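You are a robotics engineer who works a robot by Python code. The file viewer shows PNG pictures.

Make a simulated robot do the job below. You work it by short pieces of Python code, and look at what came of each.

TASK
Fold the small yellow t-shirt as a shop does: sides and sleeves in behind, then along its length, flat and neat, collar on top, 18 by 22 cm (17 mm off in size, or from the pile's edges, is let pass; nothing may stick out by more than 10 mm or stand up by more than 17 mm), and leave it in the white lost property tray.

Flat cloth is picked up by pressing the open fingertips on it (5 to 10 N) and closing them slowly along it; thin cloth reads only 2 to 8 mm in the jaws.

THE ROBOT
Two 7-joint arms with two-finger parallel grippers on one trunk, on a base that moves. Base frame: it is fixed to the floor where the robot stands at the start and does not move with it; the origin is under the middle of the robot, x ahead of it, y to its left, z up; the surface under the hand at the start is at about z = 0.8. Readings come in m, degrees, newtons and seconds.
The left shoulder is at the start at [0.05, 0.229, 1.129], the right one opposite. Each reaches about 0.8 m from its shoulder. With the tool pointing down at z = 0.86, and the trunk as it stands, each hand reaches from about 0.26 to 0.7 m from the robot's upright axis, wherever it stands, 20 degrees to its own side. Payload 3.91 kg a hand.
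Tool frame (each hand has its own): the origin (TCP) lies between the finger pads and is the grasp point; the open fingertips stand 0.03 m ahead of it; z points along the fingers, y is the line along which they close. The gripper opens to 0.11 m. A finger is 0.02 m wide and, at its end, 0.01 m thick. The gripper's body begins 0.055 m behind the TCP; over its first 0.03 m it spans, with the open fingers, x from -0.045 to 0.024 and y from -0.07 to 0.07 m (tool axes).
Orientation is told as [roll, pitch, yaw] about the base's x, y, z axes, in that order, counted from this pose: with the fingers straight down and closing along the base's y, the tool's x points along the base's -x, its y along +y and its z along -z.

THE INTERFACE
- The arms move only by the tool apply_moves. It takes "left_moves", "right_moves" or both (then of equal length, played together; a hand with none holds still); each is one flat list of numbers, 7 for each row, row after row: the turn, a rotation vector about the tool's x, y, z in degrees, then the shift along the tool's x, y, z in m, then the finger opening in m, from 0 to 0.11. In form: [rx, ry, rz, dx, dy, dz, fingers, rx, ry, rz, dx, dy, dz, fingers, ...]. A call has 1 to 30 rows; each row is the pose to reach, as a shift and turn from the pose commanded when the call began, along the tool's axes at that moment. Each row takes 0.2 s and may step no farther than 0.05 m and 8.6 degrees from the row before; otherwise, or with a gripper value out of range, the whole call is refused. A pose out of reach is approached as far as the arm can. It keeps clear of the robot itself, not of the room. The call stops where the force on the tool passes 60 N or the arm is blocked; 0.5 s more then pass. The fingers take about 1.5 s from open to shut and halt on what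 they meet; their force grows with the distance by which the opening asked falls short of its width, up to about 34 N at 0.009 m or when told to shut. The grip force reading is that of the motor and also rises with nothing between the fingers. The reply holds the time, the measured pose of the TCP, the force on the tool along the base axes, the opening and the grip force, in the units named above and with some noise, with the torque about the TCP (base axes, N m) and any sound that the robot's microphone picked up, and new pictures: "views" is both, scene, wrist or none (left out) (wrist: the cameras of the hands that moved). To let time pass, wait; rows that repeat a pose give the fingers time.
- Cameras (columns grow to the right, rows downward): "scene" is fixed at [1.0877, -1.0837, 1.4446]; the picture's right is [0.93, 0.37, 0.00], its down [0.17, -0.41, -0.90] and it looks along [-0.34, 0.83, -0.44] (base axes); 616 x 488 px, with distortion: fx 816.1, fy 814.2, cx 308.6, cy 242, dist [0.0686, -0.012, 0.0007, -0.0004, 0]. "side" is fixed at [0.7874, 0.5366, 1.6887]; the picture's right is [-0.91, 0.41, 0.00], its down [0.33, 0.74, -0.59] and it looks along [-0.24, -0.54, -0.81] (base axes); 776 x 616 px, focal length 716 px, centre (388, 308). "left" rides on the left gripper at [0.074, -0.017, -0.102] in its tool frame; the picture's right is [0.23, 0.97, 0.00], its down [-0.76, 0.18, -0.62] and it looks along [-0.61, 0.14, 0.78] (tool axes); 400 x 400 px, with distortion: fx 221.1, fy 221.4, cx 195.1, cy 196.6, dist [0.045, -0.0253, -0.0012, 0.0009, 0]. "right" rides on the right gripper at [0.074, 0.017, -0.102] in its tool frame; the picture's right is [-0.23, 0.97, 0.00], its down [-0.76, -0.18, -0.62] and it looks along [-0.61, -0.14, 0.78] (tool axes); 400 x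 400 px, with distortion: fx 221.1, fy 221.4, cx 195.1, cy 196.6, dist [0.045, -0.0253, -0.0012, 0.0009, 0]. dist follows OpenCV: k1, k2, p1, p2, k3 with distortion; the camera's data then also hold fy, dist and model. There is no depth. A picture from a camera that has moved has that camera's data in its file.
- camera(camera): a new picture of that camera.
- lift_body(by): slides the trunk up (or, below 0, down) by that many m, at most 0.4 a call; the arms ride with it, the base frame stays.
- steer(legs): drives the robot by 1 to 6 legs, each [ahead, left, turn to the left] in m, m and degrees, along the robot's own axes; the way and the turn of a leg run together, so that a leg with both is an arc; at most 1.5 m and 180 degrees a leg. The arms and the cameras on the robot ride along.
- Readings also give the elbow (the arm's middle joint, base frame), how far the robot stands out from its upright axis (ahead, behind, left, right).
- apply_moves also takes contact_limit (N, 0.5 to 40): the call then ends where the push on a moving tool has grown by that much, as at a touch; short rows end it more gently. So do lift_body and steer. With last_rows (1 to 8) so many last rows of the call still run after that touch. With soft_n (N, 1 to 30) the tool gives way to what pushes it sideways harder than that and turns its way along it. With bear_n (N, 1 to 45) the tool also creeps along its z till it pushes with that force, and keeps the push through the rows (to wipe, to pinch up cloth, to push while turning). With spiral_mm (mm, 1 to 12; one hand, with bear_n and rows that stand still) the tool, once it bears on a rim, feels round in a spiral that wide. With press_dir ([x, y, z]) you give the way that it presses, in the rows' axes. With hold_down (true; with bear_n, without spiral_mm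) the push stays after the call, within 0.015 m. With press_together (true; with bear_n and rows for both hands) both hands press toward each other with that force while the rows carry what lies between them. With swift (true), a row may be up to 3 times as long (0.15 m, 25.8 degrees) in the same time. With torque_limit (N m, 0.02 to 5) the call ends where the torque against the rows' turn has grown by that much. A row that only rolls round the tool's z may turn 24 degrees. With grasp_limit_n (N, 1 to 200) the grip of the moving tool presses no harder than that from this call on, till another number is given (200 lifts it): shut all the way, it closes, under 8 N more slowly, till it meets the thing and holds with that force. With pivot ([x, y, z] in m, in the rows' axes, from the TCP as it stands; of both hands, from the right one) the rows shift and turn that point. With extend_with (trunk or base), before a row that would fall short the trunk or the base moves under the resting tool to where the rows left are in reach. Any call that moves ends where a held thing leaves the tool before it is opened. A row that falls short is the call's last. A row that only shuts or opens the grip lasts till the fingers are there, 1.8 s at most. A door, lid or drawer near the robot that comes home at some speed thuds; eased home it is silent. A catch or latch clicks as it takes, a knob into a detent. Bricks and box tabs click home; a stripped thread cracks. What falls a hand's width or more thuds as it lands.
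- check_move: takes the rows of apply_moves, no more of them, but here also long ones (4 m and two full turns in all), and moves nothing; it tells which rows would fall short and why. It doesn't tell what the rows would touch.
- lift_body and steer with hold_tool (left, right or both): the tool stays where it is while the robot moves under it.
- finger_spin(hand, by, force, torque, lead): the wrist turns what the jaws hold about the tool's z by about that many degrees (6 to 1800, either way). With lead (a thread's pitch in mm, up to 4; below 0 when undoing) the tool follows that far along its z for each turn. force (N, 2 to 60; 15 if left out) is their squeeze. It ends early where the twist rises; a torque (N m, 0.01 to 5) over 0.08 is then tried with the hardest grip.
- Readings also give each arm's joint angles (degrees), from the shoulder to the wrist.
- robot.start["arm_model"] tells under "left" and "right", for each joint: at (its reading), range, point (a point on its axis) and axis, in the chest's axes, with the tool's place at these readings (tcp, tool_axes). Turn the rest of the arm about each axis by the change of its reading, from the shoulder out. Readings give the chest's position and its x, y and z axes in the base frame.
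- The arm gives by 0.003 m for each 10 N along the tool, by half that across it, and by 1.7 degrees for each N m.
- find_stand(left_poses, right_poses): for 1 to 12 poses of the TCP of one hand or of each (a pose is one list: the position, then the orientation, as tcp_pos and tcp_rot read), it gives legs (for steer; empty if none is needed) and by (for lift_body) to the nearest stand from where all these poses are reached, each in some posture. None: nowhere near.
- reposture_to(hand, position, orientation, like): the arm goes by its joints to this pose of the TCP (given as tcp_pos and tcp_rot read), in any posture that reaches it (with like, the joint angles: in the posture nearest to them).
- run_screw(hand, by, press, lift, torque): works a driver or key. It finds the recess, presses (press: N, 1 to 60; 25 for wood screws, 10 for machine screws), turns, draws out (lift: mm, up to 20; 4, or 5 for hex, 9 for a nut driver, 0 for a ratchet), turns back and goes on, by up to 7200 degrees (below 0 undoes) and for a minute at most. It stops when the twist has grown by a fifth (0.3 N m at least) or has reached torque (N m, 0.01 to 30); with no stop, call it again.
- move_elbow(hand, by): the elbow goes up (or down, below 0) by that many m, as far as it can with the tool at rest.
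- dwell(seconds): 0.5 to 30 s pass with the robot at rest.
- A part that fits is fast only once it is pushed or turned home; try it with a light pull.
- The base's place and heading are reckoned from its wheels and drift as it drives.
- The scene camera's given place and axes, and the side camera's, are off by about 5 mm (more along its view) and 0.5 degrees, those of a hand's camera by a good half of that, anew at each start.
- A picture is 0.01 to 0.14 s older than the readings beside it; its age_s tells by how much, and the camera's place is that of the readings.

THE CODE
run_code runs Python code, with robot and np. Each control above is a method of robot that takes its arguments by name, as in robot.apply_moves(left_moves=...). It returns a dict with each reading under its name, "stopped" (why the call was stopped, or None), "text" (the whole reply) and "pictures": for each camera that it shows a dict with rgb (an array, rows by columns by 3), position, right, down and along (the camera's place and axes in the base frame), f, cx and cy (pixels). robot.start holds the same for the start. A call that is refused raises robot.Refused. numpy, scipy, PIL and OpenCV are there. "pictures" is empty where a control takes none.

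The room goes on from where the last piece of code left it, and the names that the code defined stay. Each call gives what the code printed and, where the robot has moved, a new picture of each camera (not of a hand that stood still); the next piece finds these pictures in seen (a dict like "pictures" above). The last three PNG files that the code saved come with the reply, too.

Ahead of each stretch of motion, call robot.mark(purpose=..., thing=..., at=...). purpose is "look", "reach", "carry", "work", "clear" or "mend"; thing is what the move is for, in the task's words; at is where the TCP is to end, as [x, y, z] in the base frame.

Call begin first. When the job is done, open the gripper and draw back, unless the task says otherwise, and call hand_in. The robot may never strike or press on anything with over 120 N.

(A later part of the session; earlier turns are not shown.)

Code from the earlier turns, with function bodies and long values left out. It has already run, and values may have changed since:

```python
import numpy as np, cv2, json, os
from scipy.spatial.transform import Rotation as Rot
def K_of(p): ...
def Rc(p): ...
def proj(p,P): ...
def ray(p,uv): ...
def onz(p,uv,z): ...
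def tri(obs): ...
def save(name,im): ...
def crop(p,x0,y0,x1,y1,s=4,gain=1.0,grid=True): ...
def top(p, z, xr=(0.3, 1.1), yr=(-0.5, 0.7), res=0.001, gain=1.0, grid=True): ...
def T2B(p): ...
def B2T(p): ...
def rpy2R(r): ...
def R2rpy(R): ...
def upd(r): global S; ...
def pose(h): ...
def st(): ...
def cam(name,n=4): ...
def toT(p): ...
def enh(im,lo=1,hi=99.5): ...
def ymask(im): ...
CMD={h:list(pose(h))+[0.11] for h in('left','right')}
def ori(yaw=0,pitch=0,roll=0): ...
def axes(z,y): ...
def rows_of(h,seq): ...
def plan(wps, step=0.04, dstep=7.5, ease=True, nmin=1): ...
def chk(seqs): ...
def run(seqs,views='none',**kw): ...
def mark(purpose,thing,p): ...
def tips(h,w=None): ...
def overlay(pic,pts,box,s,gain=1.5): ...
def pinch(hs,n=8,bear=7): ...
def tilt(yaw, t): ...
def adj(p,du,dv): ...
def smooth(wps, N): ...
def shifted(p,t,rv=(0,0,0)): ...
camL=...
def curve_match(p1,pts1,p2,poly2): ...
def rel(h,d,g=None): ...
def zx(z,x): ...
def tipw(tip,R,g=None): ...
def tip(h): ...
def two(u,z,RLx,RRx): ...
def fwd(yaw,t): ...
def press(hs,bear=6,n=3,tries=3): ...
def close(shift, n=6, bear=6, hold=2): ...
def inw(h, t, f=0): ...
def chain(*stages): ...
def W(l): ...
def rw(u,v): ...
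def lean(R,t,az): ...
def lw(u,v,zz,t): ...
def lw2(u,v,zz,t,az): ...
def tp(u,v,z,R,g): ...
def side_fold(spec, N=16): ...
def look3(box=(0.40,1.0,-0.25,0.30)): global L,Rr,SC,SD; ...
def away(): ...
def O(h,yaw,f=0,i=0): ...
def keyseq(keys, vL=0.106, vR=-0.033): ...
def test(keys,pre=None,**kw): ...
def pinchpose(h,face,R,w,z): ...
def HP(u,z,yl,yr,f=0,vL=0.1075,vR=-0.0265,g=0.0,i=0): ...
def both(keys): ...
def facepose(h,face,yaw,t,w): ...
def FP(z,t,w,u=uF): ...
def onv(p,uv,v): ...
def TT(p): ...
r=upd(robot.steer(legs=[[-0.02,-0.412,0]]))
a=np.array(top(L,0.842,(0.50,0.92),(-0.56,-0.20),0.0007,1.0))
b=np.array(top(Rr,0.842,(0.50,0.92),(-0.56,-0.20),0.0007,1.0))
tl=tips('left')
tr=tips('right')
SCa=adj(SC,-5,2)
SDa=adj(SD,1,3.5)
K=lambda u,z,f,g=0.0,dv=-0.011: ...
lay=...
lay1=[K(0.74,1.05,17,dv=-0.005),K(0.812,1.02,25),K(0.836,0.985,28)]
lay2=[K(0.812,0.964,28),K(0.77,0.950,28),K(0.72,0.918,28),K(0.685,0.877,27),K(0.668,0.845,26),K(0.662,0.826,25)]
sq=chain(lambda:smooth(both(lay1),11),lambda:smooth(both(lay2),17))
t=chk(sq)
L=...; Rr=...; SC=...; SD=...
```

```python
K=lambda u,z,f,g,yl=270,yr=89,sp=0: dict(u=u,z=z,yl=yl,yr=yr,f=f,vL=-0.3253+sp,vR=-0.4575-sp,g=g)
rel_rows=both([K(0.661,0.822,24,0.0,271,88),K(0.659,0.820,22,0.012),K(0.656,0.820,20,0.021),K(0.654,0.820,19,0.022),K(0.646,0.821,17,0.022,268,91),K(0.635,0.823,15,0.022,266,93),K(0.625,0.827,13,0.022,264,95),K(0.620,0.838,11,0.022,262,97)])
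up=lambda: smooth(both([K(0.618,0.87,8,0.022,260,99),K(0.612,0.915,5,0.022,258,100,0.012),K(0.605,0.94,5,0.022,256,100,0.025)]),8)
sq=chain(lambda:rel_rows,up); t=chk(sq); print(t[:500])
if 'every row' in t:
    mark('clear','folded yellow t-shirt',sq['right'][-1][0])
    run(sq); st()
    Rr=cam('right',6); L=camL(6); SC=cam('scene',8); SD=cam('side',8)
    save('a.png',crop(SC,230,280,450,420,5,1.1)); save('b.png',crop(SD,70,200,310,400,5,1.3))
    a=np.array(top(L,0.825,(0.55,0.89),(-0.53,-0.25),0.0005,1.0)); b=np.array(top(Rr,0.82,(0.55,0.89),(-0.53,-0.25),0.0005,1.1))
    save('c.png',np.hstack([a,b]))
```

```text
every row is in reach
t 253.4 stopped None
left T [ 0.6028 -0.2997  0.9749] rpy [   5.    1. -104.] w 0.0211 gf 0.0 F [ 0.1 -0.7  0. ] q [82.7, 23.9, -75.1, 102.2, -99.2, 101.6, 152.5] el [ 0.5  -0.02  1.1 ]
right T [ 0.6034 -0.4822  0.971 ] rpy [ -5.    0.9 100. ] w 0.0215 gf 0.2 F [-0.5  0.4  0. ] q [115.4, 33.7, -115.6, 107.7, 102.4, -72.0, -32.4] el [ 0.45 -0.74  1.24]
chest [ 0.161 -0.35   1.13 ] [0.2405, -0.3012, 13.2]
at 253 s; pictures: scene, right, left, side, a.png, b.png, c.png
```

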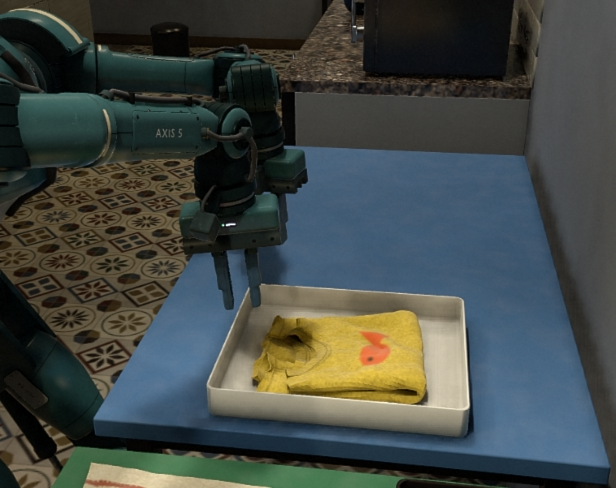

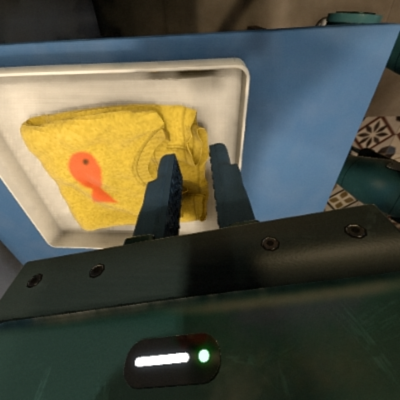

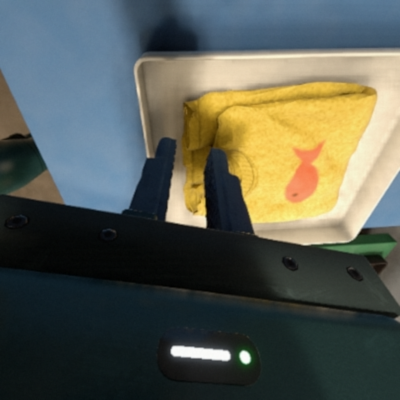

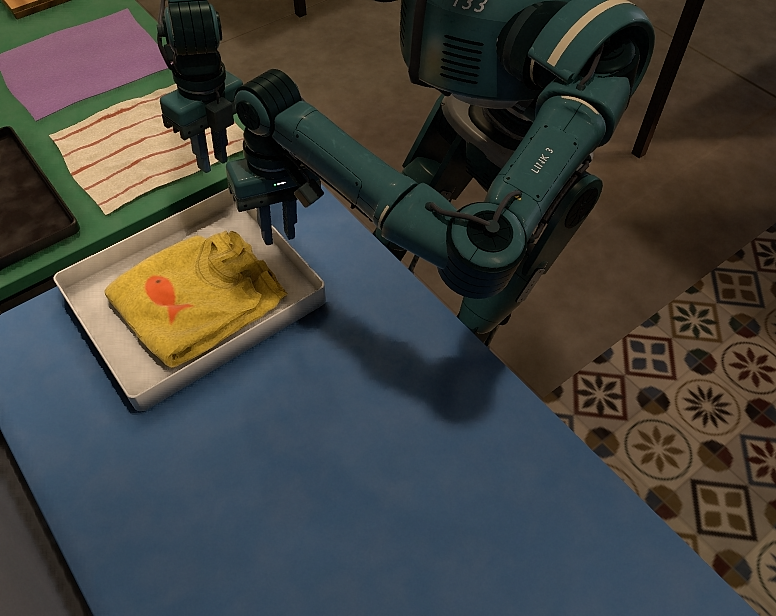

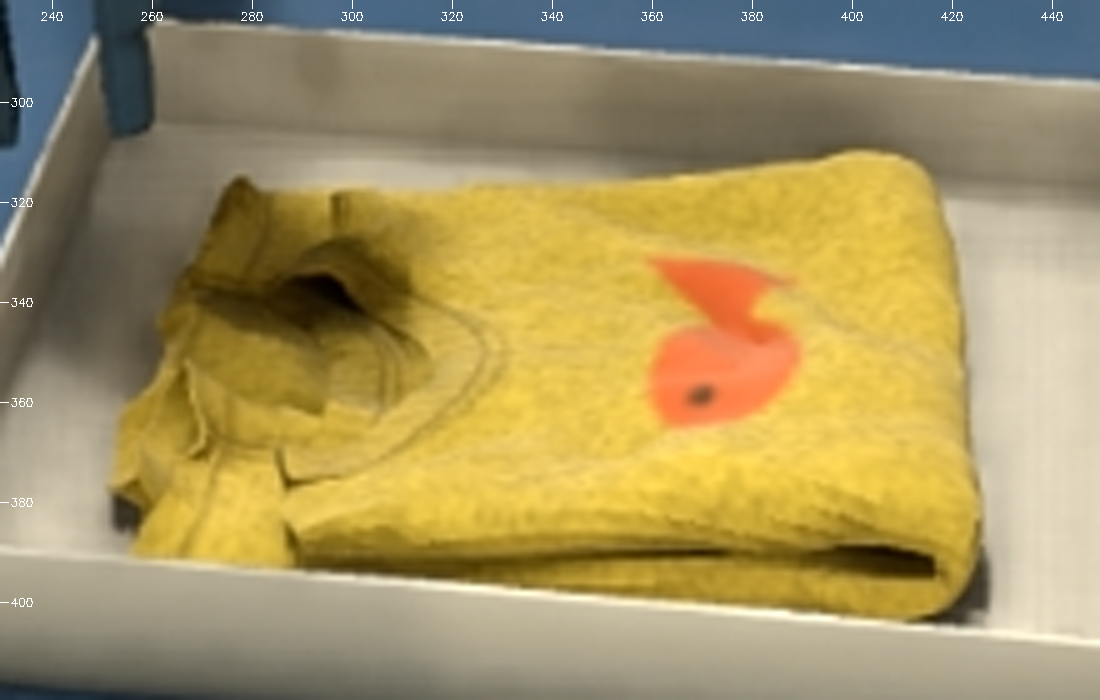

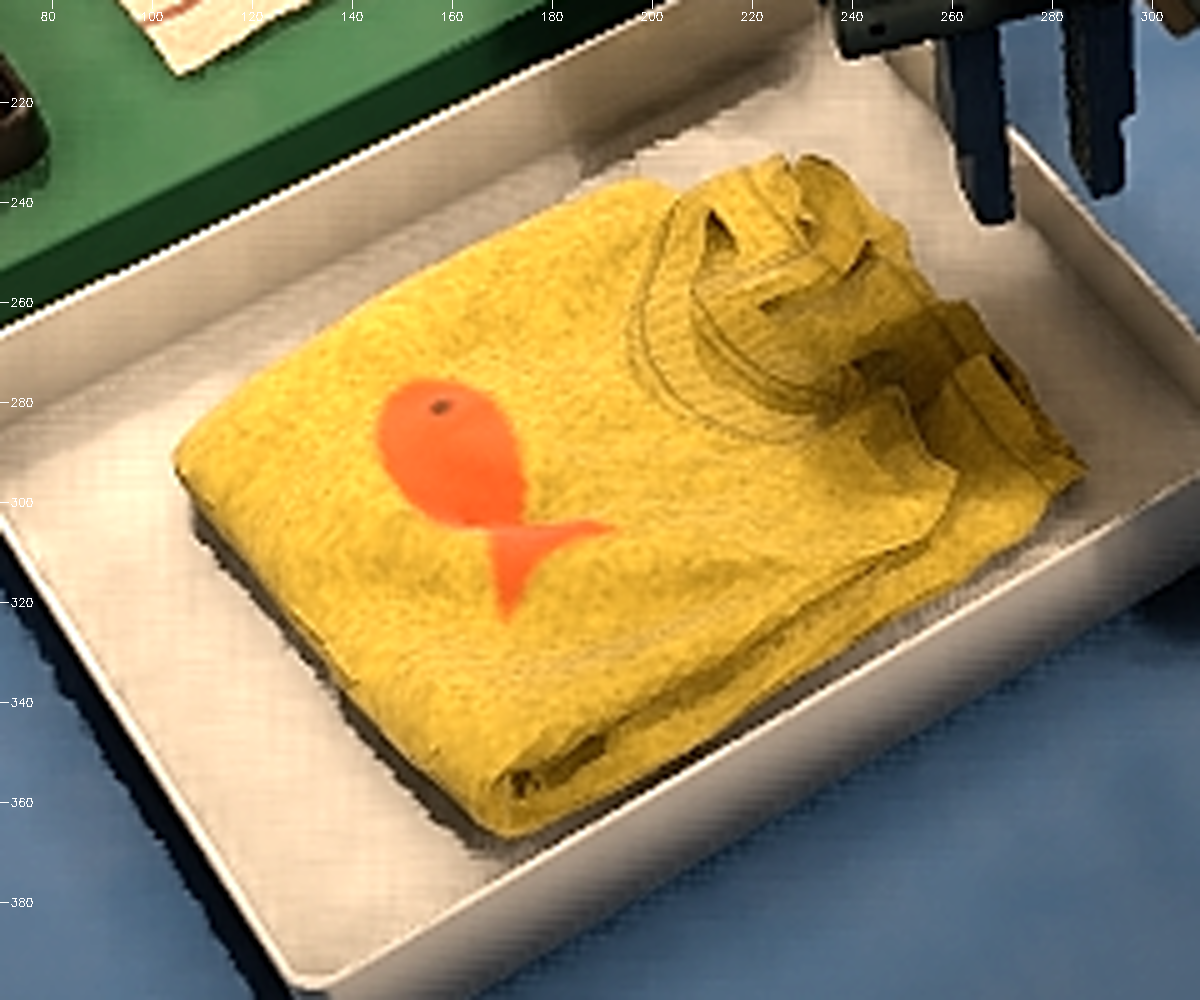

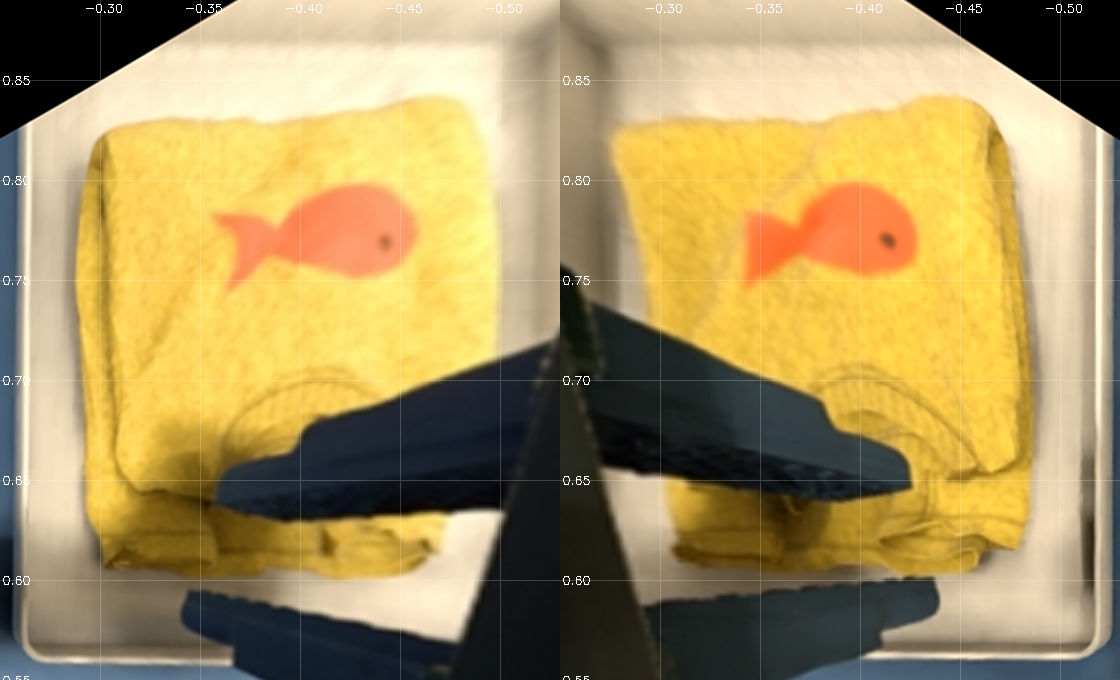

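```python
Rr=cam('right',12); L=camL(12); SC=cam('scene',12); SD=cam('side',12)
ims=[np.array(top(p,0.842,(0.53,0.91),(-0.55,-0.23),0.0008,1.0))[:475,:400] for p in (L,Rr,SC,SD)]
save('a.png',np.vstack([np.hstack(ims[:2]),np.hstack(ims[2:])]))
save('b.png',crop(Rr,130,85,230,235,8,1.15))
save('c.png',crop(SC,240,305,340,400,10,1.25))
```

```text
at 253 s; pictures: a.png, b.png, c.png
```

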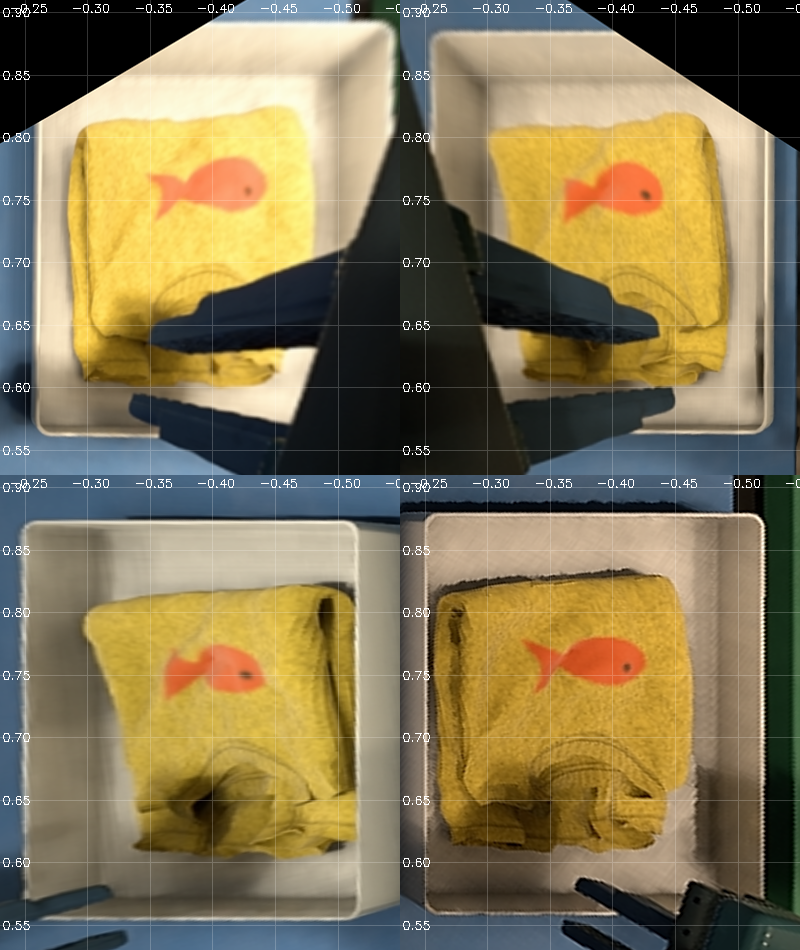

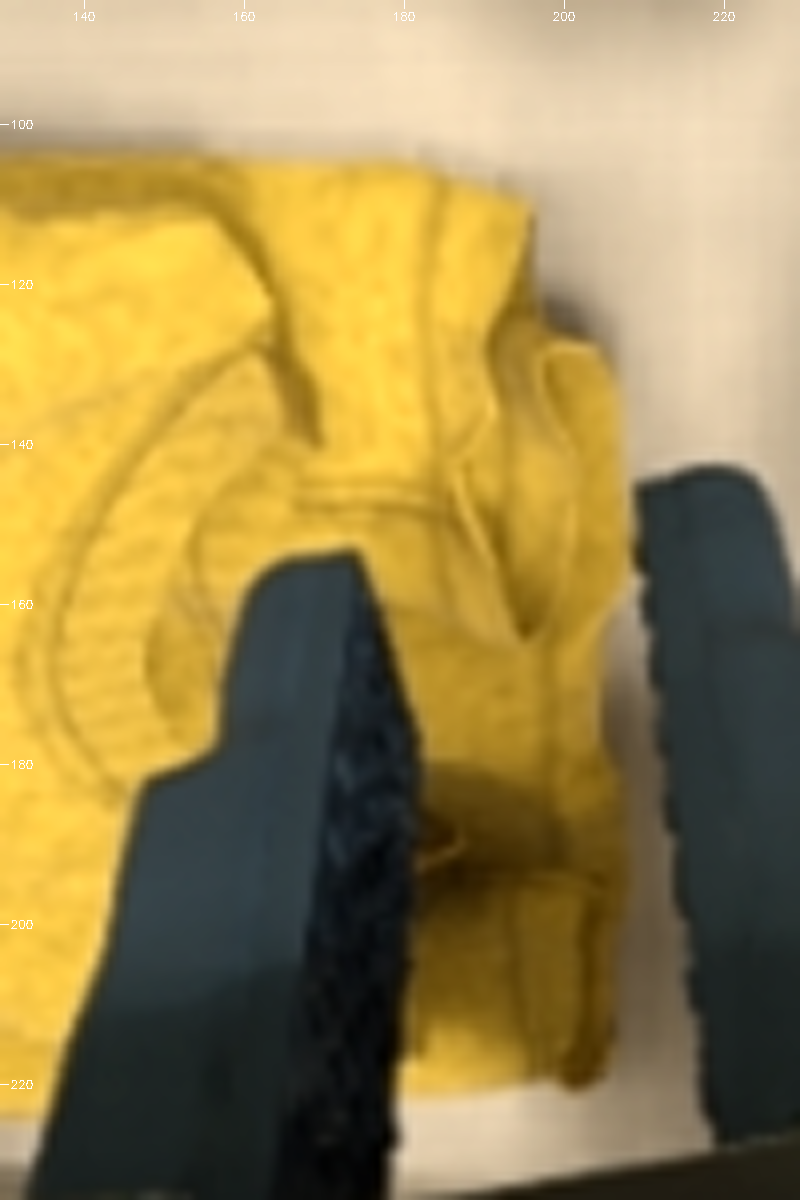

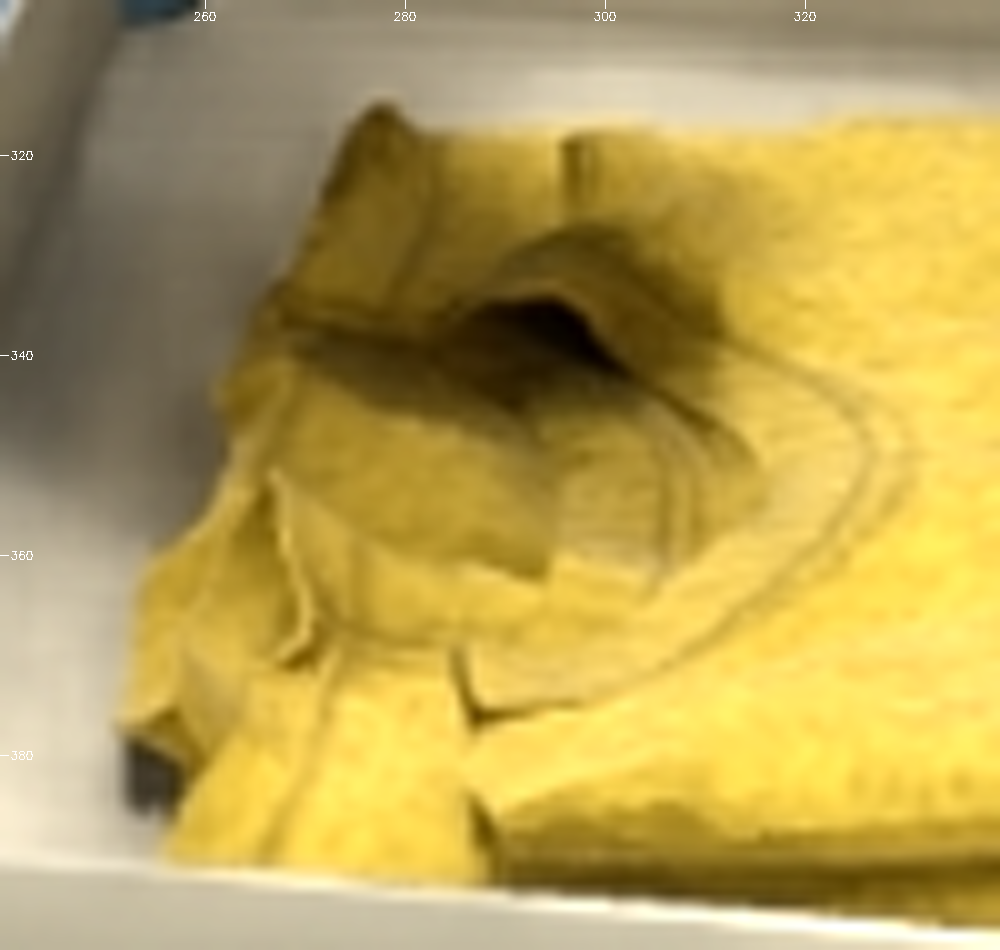

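```python
from scipy.optimize import least_squares
from scipy import ndimage as ndi
def moved(p,d,rv=(0,0,0)):
    q=dict(p); q['position']=np.array(p['position'])+d; M=Rot.from_rotvec(rv).as_matrix()
    for k in ('right','down','along'): q[k]=M@np.array(p[k])
    return q
def rim_pts(p,box=(0.566,0.884,-0.524,-0.256),z=0.842,hw=0.022):
    # bright rim line, searched across each side; returns pixel + side id
    out=[]; g=p['rgb'].astype(np.float32).mean(2); s=np.arange(-hw,hw,0.0004)
    for side in range(4):
        for t in np.linspace(0.1,0.9,17):
            if side<2: c=np.array([box[side],box[2]+t*(box[3]-box[2]),z]); n=np.array([1.,0,0])*(1 if side else -1)
            else: c=np.array([box[0]+t*(box[1]-box[0]),box[side],z]); n=np.array([0,1.,0])*(1 if side==3 else -1)
            uv=proj(p,c+s[:,None]*n).astype(np.float32)
            if (uv<3).any() or (uv[:,0]>g.shape[1]-4).any() or (uv[:,1]>g.shape[0]-4).any(): continue
            f=cv2.remap(g,uv[None,:,0],uv[None,:,1],cv2.INTER_CUBIC)[0]
            r=ndi.gaussian_filter1d(f,2)-ndi.gaussian_filter1d(f,7); i=int(np.argmax(r))
            if r[i]>6 and f[i]>120 and 4<i<len(s)-5: out.append((side,uv[i]))
    return out
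def rim_res(p,pts,box,z):
    P=onz(p,np.array([a[1] for a in pts]),z); sd=np.array([a[0] for a in pts])
    return np.where(sd<2,P[:,0],P[:,1])-np.array(box)[sd]
cams={'L':L,'R':Rr,'C':SC,'D':SD}; RP={k:rim_pts(p) for k,p in cams.items()}
for k in cams:
    r=rim_res(cams[k],RP[k],(0,0,0,0),0.842); sd=np.array([a[0] for a in RP[k]])
    print(k,[(int((sd==i).sum()),round(float(np.median(r[sd==i])),4),round(float(np.std(r[sd==i])),4)) if (sd==i).any() else None for i in range(4)])
```

```text
L [(12, 0.5628, 0.0095), (6, 0.8908, 0.0), (9, -0.5348, 0.0103), (13, -0.2608, 0.0007)]
R [(7, 0.5648, 0.0003), (6, 0.8832, 0.0002), (12, -0.5224, 0.0002), (6, -0.2564, 0.0023)]
C [(17, 0.5556, 0.0002), (17, 0.8724, 0.0), (17, -0.5155, 0.0019), (17, -0.2495, 0.0009)]
D [(11, 0.5597, 0.0097), (17, 0.8785, 0.0002), (17, -0.5197, 0.0002), (15, -0.25, 0.0002)]
at 253 s; pictures: none, as the robot has not moved
```

```python
BOX=(0.5648,0.8832,-0.5224,-0.2564); ZR=0.842
def align(p,near):
    pts=rim_pts(p)
    def f(x):
        q=moved(p,x[:3],x[3:]); r=rim_res(q,pts,BOX,ZR)
        return np.r_[r/0.0005,x[:3]/(0.008 if near else 0.006),x[3:]/(0.004 if near else 0.008)]
    s=least_squares(f,np.zeros(6),loss='cauchy',f_scale=1.0,x0=np.zeros(6)) if False else None
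    x=np.zeros(6)
    for fs in (20,5,1.5): x=least_squares(f,x,loss='cauchy',f_scale=fs).x
    return moved(p,x[:3],x[3:]),x
AL={};XC={}
for k,p in cams.items():
    AL[k],XC[k]=align(p,k in 'LR'); r=rim_res(AL[k],RP[k],BOX,ZR); print(k,XC[k].round(4),np.median(np.abs(r)).round(5))
UR=(0.585,0.865); VR=(-0.505,-0.275)
def sweep(ps,pairs,res=0.0008,win=9,zs=np.arange(0.800,0.862,0.001)):
    sc=[]
    for z in zs:
        T={}
        for k,p in ps.items():
            im=top(p,z,UR,VR,res,1.0,False).astype(np.float32)
            ok=((im[...,0]-im[...,2])/(im[...,0]+8)>0.42).astype(np.float32)
            g=np.log(im[...,0]+im[...,1]+20); hp=cv2.GaussianBlur(g,(0,0),1.2)-cv2.GaussianBlur(g,(0,0),4.5)
            ok=cv2.erode(ok,np.ones((5,5))); hp=np.tanh(hp/0.02)*ok
            T[k]=(hp,ok)
        num=0;den=0
        for a,b in pairs:
            A,oa=T[a];B,ob=T[b]; m=oa*ob; G=lambda x:cv2.GaussianBlur(x,(0,0),win)
            n=G(A*B)/np.sqrt(G(A*A*m)*G(B*B*m)+1e-6); w=G(m); num=num+n*w; den=den+w
        sc.append(num/(den+0.3))
    sc=np.array(sc); return zs[sc.argmax(0)],sc.max(0)
def showH(Z,Cf,thr=0.22,name='h.png',z0=0.803,res=0.0008):
    H=(Z-z0)*1000; im=cv2.applyColorMap(np.clip(H/50*255,0,255).astype(np.uint8),cv2.COLORMAP_TURBO)[...,::-1].copy(); im[Cf<thr]=40
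    im=cv2.resize(im,None,fx=3,fy=3,interpolation=cv2.INTER_NEAREST)
    for i in range(12,H.shape[0],22):
        for j in range(12,H.shape[1],22):
            if Cf[i,j]>=thr: cv2.putText(im,'%d'%round(H[i,j]),(3*j-10,3*i+5),0,0.5,(0,0,0),2)
    for u in np.arange(0.6,0.86,0.05): cv2.putText(im,'%.2f'%u,(0,int(3*(UR[1]-u)/res)),0,0.45,(255,255,255),1)
    for v in np.arange(-0.5,-0.27,0.05): cv2.putText(im,'%.2f'%v,(int(3*(VR[1]-v)/res)-20,12),0,0.45,(255,255,255),1)
    save(name,im); return H
Z,Cf=sweep(AL,[('L','D'),('R','C'),('L','R'),('R','D'),('C','D'),('L','C')])
H=showH(Z,Cf); print(np.percentile(H[Cf>0.22],[5,25,50,75,95,99]))
```

```text
L [ 0.0497  0.0054  0.0255  0.0026  0.1572 -0.0029] 0.00046
R [ 0.     -0.0001 -0.0004  0.0007 -0.0005  0.0006] 0.00014
C [ 0.0138 -0.0088  0.0043 -0.0025  0.0053  0.    ] 0.00011
D [ 0.0033 -0.0162  0.0061  0.0116 -0.0002  0.0015] 0.00017
[ 0. 13. 23. 32. 52. 58.]
at 253 s; pictures: h.png
```

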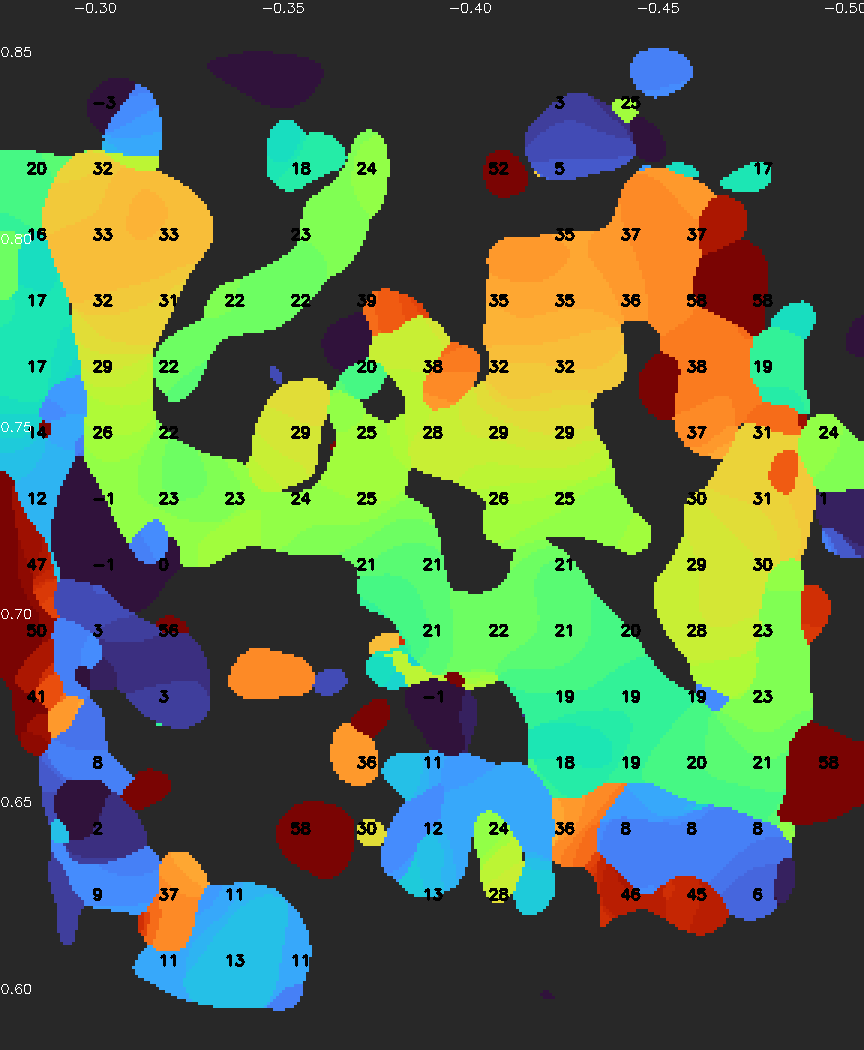

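```python
def align(p,near,d0=(0,0,0)):
    pts=rim_pts(moved(p,np.array(d0,float))); x=np.r_[d0,0,0,0].astype(float); sd=np.array([a[0] for a in pts])
    r=rim_res(moved(p,x[:3]),pts,BOX,ZR); keep=np.ones(len(pts),bool)
    for i in range(4):
        if (sd==i).any(): keep[sd==i]=np.abs(r[sd==i]-np.median(r[sd==i]))<0.003
    for it in range(3):
        P=[a for a,k in zip(pts,keep) if k]
        f=lambda y: np.r_[rim_res(moved(p,y[:3],y[3:]),P,BOX,ZR)/0.0012,(y[:3]-np.array(d0))/(0.005),y[3:]/(0.005 if near else 0.006)]
        x=least_squares(f,x).x; r=rim_res(moved(p,x[:3],x[3:]),pts,BOX,ZR); keep=np.abs(r)<0.002
    return moved(p,x[:3],x[3:]),x,int(keep.sum())
for k,p in cams.items():
    AL[k],XC[k],n=align(p,k in 'LR',(0,0,-0.005) if k=='L' else (0,0,0)); print(k,XC[k].round(4),n)
def sweep(ps,pairs,res=0.0008,win=7,zs=np.arange(0.802,0.856,0.001),P1=0.03,P2=0.45):
    sc=[];wt=[]
    for z in zs:
        T={}
        for k,p in ps.items():
            im=top(p,z,UR,VR,res,1.0,False).astype(np.float32)
            ok=((im[...,0]-im[...,2])/(im[...,0]+8)>0.42).astype(np.float32)
            g=np.log(im[...,0]+im[...,1]+20); hp=cv2.GaussianBlur(g,(0,0),1.3)-cv2.GaussianBlur(g,(0,0),4.0)
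            ok=cv2.erode(ok,np.ones((5,5))); T[k]=(np.tanh(hp/0.02)*ok,ok)
        num=0;den=0
        for a,b in pairs:
            A,oa=T[a];B,ob=T[b]; m=oa*ob; G=lambda x:cv2.GaussianBlur(x,(0,0),win)
            n=G(A*B)/np.sqrt(G(A*A*m)*G(B*B*m)+1e-6); w=G(m); num=num+n*w; den=den+w
        sc.append(num/(den+0.5)); wt.append(T['C'][1]*T['D'][1])
    sc=np.array(sc)[:,::3,::3]; C=-sc.transpose(1,2,0); A=np.zeros_like(C); nz=len(zs)
    Pm=np.minimum(P1*np.abs(np.arange(nz)[:,None]-np.arange(nz)[None]),P2)
    for ax in (0,1):
        for fl in (1,-1):
            Cc=np.swapaxes(C,0,ax)[::fl]; Lr=Cc.copy()
            for i in range(1,len(Cc)):
                pr=Lr[i-1]-Lr[i-1].min(1,keepdims=True); Lr[i]=Cc[i]+(pr[:,:,None]+Pm[None]).min(1)
            A+=np.swapaxes(Lr[::fl],0,ax)
    idx=A.argmin(2); I,J=np.indices(idx.shape); cf=sc[idx,I,J]*np.array(wt)[:,::3,::3][idx,I,J]
    up=lambda x:np.kron(x,np.ones((3,3)))
    return up(zs[idx]),up(cf)
Z,Cf=sweep(AL,[('L','D'),('R','C'),('L','R'),('R','D'),('C','D'),('L','C')])
H=showH(Z,Cf,0.08); print(np.percentile(H[Cf>0.08],[5,25,50,75,95,99]))
```

```text
L [ 0.001   0.0026 -0.0074  0.0019  0.      0.0039] 25
R [-0.      0.     -0.0003 -0.     -0.0006  0.0004] 30
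C [ 0.0091 -0.0089  0.0042 -0.0023  0.0025 -0.0031] 67
D [ 0.0021 -0.0135  0.0026  0.0078 -0.0007  0.0024] 57
[ 8. 15. 22. 29. 36. 38.]
at 253 s; pictures: h.png
```

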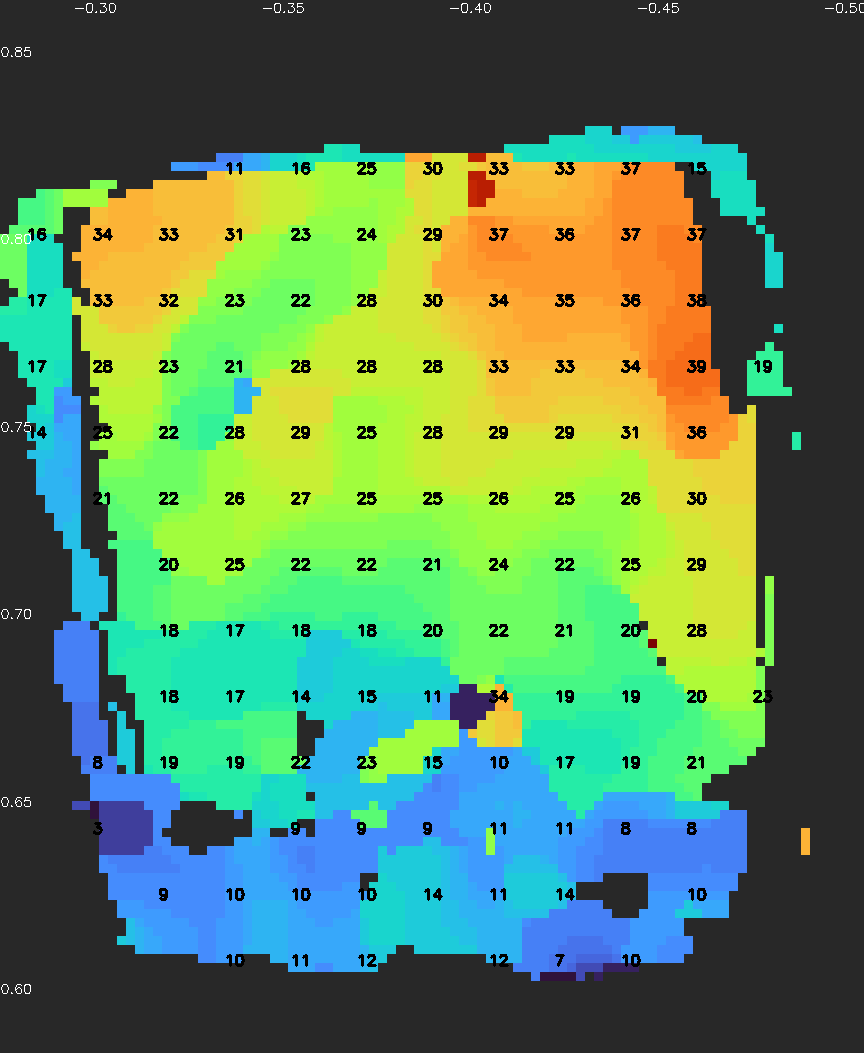

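```python
ims=[np.array(top(AL[k],0.820,(0.585,0.72),(-0.505,-0.275),0.0003,g))[:450,:766] for k,g in (('L',1.0),('R',1.1),('C',1.2),('D',1.4))]
save('a.png',np.vstack([np.hstack(ims[:2]),np.hstack(ims[2:])]))
ims=[np.array(top(AL[k],0.812,(0.585,0.85),(-0.505,-0.27),0.0004,g))[:660,:585] for k,g in (('L',1.0),('R',1.1))]
save('b.png',np.hstack(ims))
```

```text
at 253 s; pictures: a.png, b.png
```

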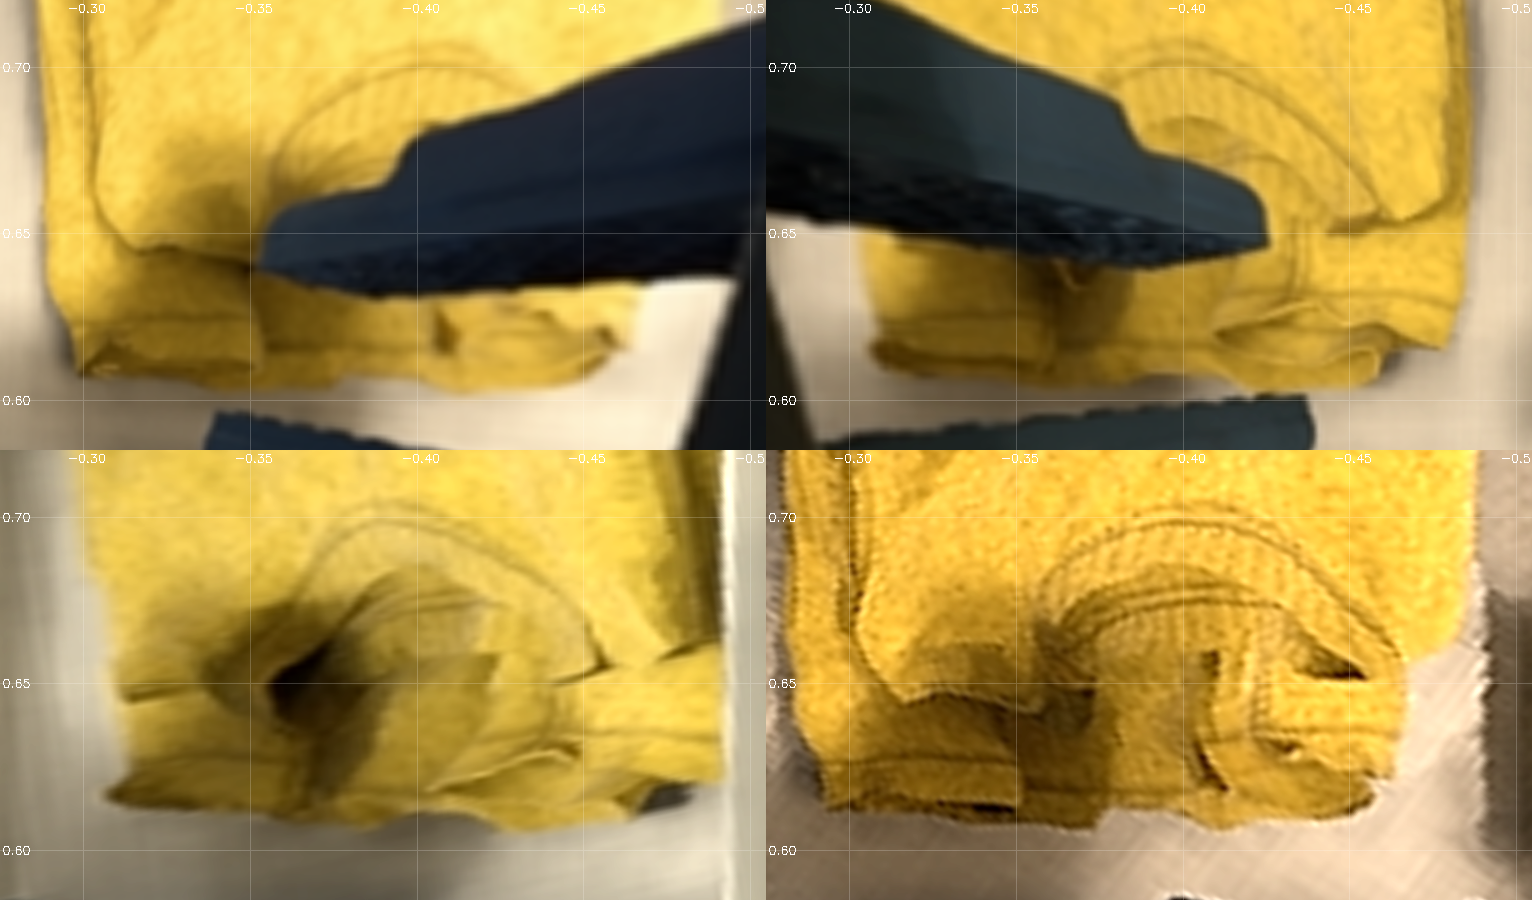

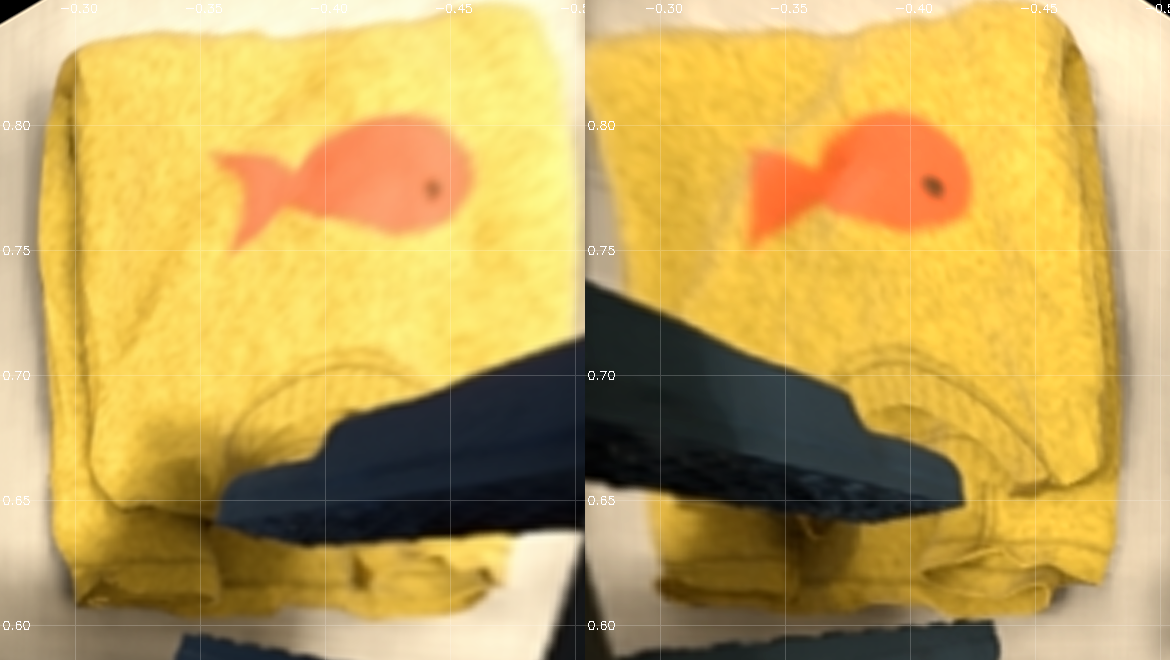

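```python
w0=0.037
def SH(dz,w,du=0.0,f=0):
    return {'left':tp(0.670+du-w/2,-0.3325,0.822+dz,O('left',268,f),w),'right':tp(0.680+du-w/2,-0.462,0.8155+dz,O('right',90,f),w)}
a=SH(0.05,w0,-0.006,2); b=SH(0.012,w0); c=SH(0,w0)
sq=smooth({h:[a[h],b[h],c[h]] for h in a},11)
cl={h:[SH(0,max(w0*(1-k/4),0.004))[h][:2]+(w0*(1-k/4),) for k in (1,2,3,4,4)] for h in a}
t=chk({h:sq[h]+cl[h] for h in sq}); print(t[:500])
if 'every row' in t:
    mark('reach','shoulders of the folded yellow t-shirt',c['right'][0])
    run(sq); st(); L1=camL(4); R1=cam('right',4)
    save('a.png',np.hstack([np.array(crop(L1,90,70,290,240,4,1.1)),np.array(crop(R1,100,70,300,240,4,1.2))]))
    SC=cam('scene',6); save('c.png',crop(SC,240,300,360,400,8,1.25))
```

```text
every row is in reach
t 256.3 stopped None
left T [ 0.6519 -0.3319  0.8519] rpy [ -0.1   0.  -92.1] w 0.0371 gf 0.0 F [ 0.1 -0.3  0.5] q [73.1, 14.1, -81.7, 79.5, -106.8, 90.9, 152.6] el [ 0.51 -0.07  1.04]
right T [ 0.6624 -0.4619  0.8465] rpy [-0.2 -0.1 90.1] w 0.0355 gf 0.1 F [-0.7  0.4  0.5] q [98.7, 21.6, -120.4, 84.7, 101.5, -63.9, -32.4] el [ 0.5  -0.68  1.16]
chest [ 0.16  -0.35   1.129] [0.2405, -0.3012, 13.2]
at 256 s; pictures: scene, right, left, side, a.png, c.png
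```

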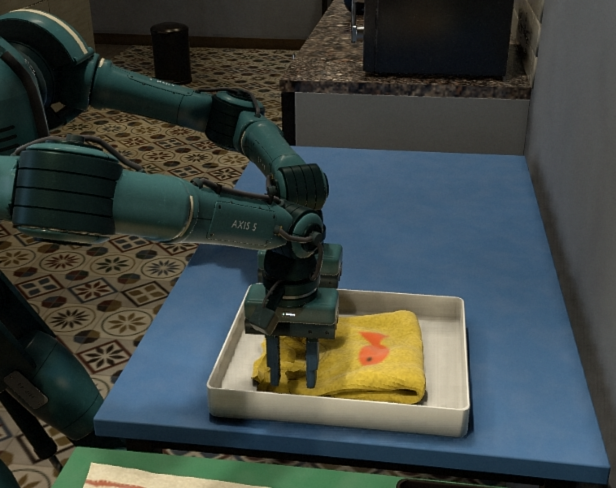

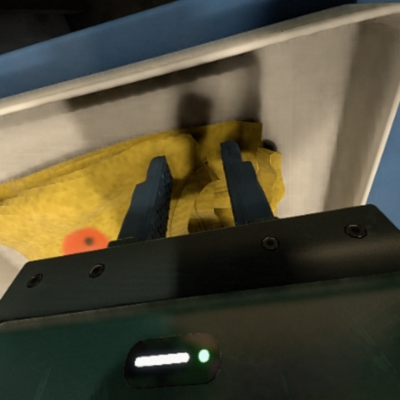

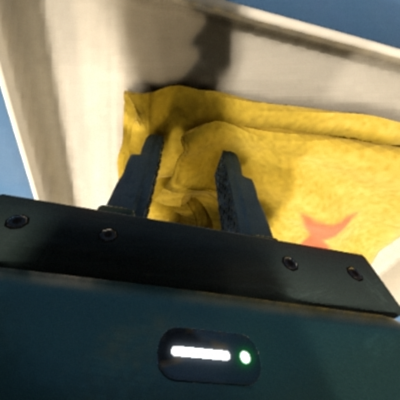

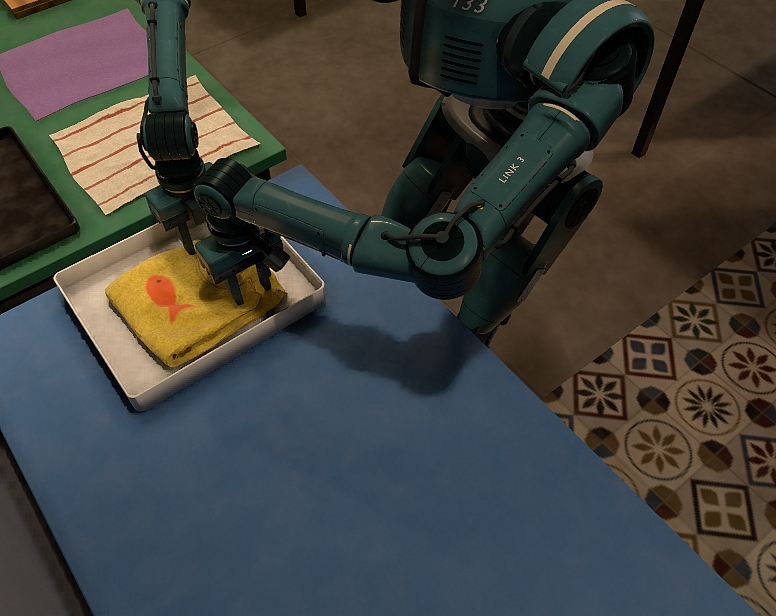

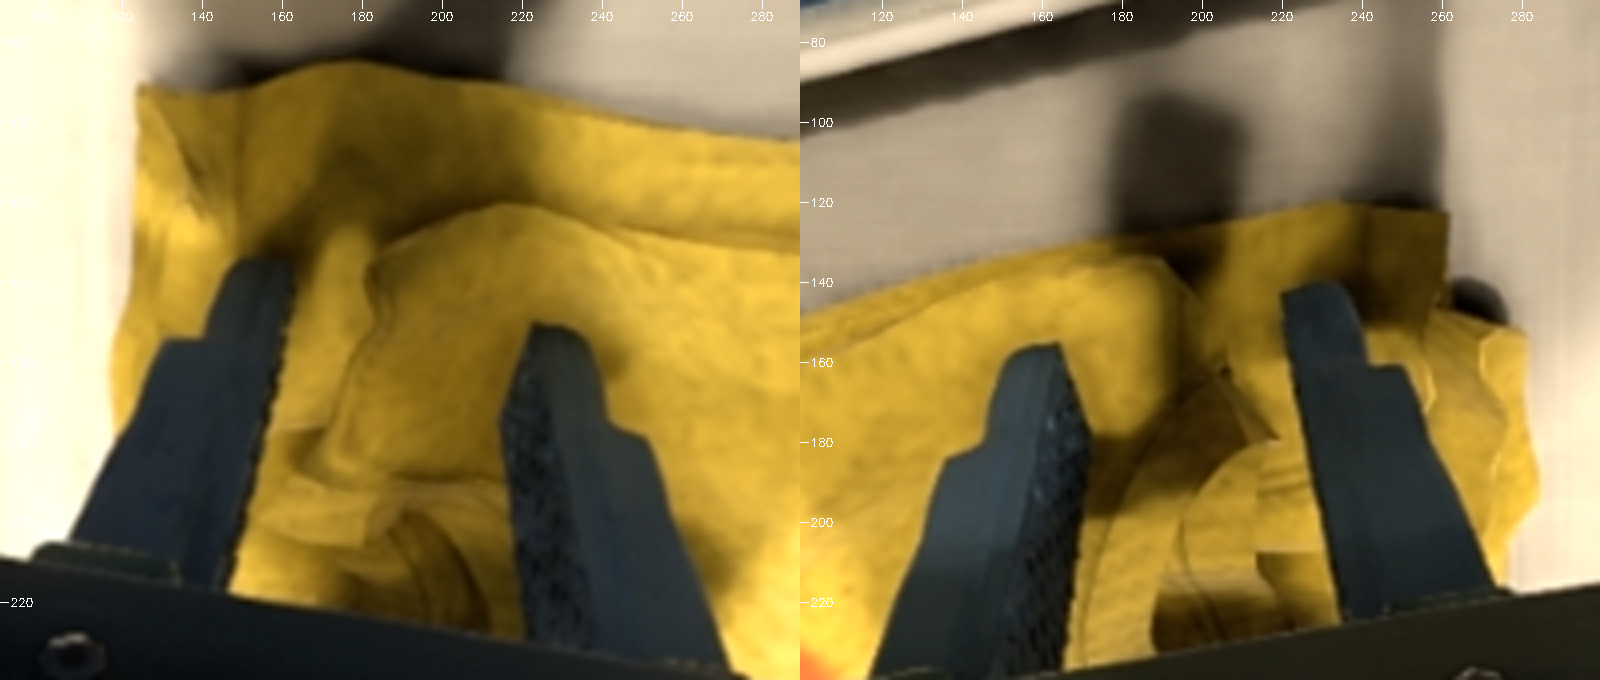

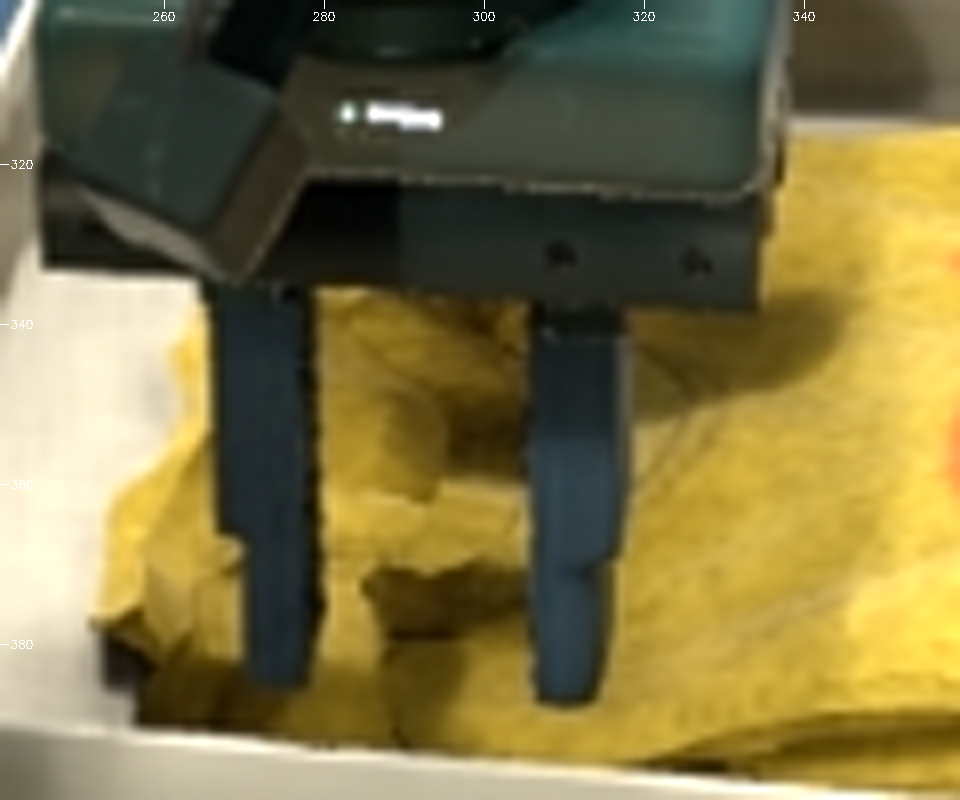

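```python
cl={'left':[SH(-0.0005,max(w0*(1-k/4),0.004))['left'][:2]+(w0*(1-k/4),) for k in (1,2,3,4,4)],
    'right':[SH(-0.002,max(w0*(1-k/4),0.004))['right'][:2]+(w0*(1-k/4),) for k in (1,2,3,4,4)]}
run(cl); st()
mark('work','collar half of the folded yellow t-shirt',CMD['right'][0]+[0,0,0.035])
run(smooth({h:[(CMD[h][0]+[0.0,0,0.035],CMD[h][1],0.0)] for h in ('left','right')},5)); st()
L1=camL(4); R1=cam('right',4); SC=cam('scene',6); SD=cam('side',6)
save('a.png',np.hstack([np.array(crop(L1,90,70,290,240,4,1.1)),np.array(crop(R1,100,70,300,240,4,1.2))]))
save('c.png',crop(SC,230,280,450,420,5,1.2)); save('b.png',crop(SD,70,200,310,400,5,1.3))
```

```text
t 258.0 stopped None
left T [ 0.6681 -0.3324  0.8518] rpy [ -0.2  -0.1 -92.1] w 0.0031 gf 33.7 F [-0.1 -0.7  1.7] q [73.6, 12.4, -81.5, 74.5, -106.5, 90.4, 149.4] el [ 0.51 -0.08  1.05]
right T [ 0.6787 -0.4615  0.8445] rpy [-0.2 -0.1 90.1] w 0.0035 gf 3.7 F [-1.1  0.6  0.8] q [97.2, 20.1, -119.4, 79.7, 102.4, -64.9, -35.6] el [ 0.5  -0.67  1.16]
chest [ 0.16  -0.35   1.129] [0.2404, -0.3012, 13.2]
t 259.5 stopped None
left T [ 0.6684 -0.3318  0.8865] rpy [ -0.2   0.  -92.1] w 0.0031 gf 34.1 F [ 0.3 -0.4 -0.1] q [76.6, 12.8, -79.7, 76.2, -104.3, 93.9, 150.2] el [ 0.51 -0.08  1.06]
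right T [ 0.6783 -0.4613  0.8792] rpy [-0.2 -0.1 90.1] w 0.0027 gf 33.5 F [-0.4  0.5 -0.1] q [100.4, 21.4, -117.2, 81.6, 103.8, -68.6, -35.5] el [ 0.5  -0.68  1.17]
chest [ 0.16  -0.35   1.129] [0.2404, -0.3012, 13.2]
at 259 s; pictures: scene, right, left, side, a.png, c.png, b.png
```

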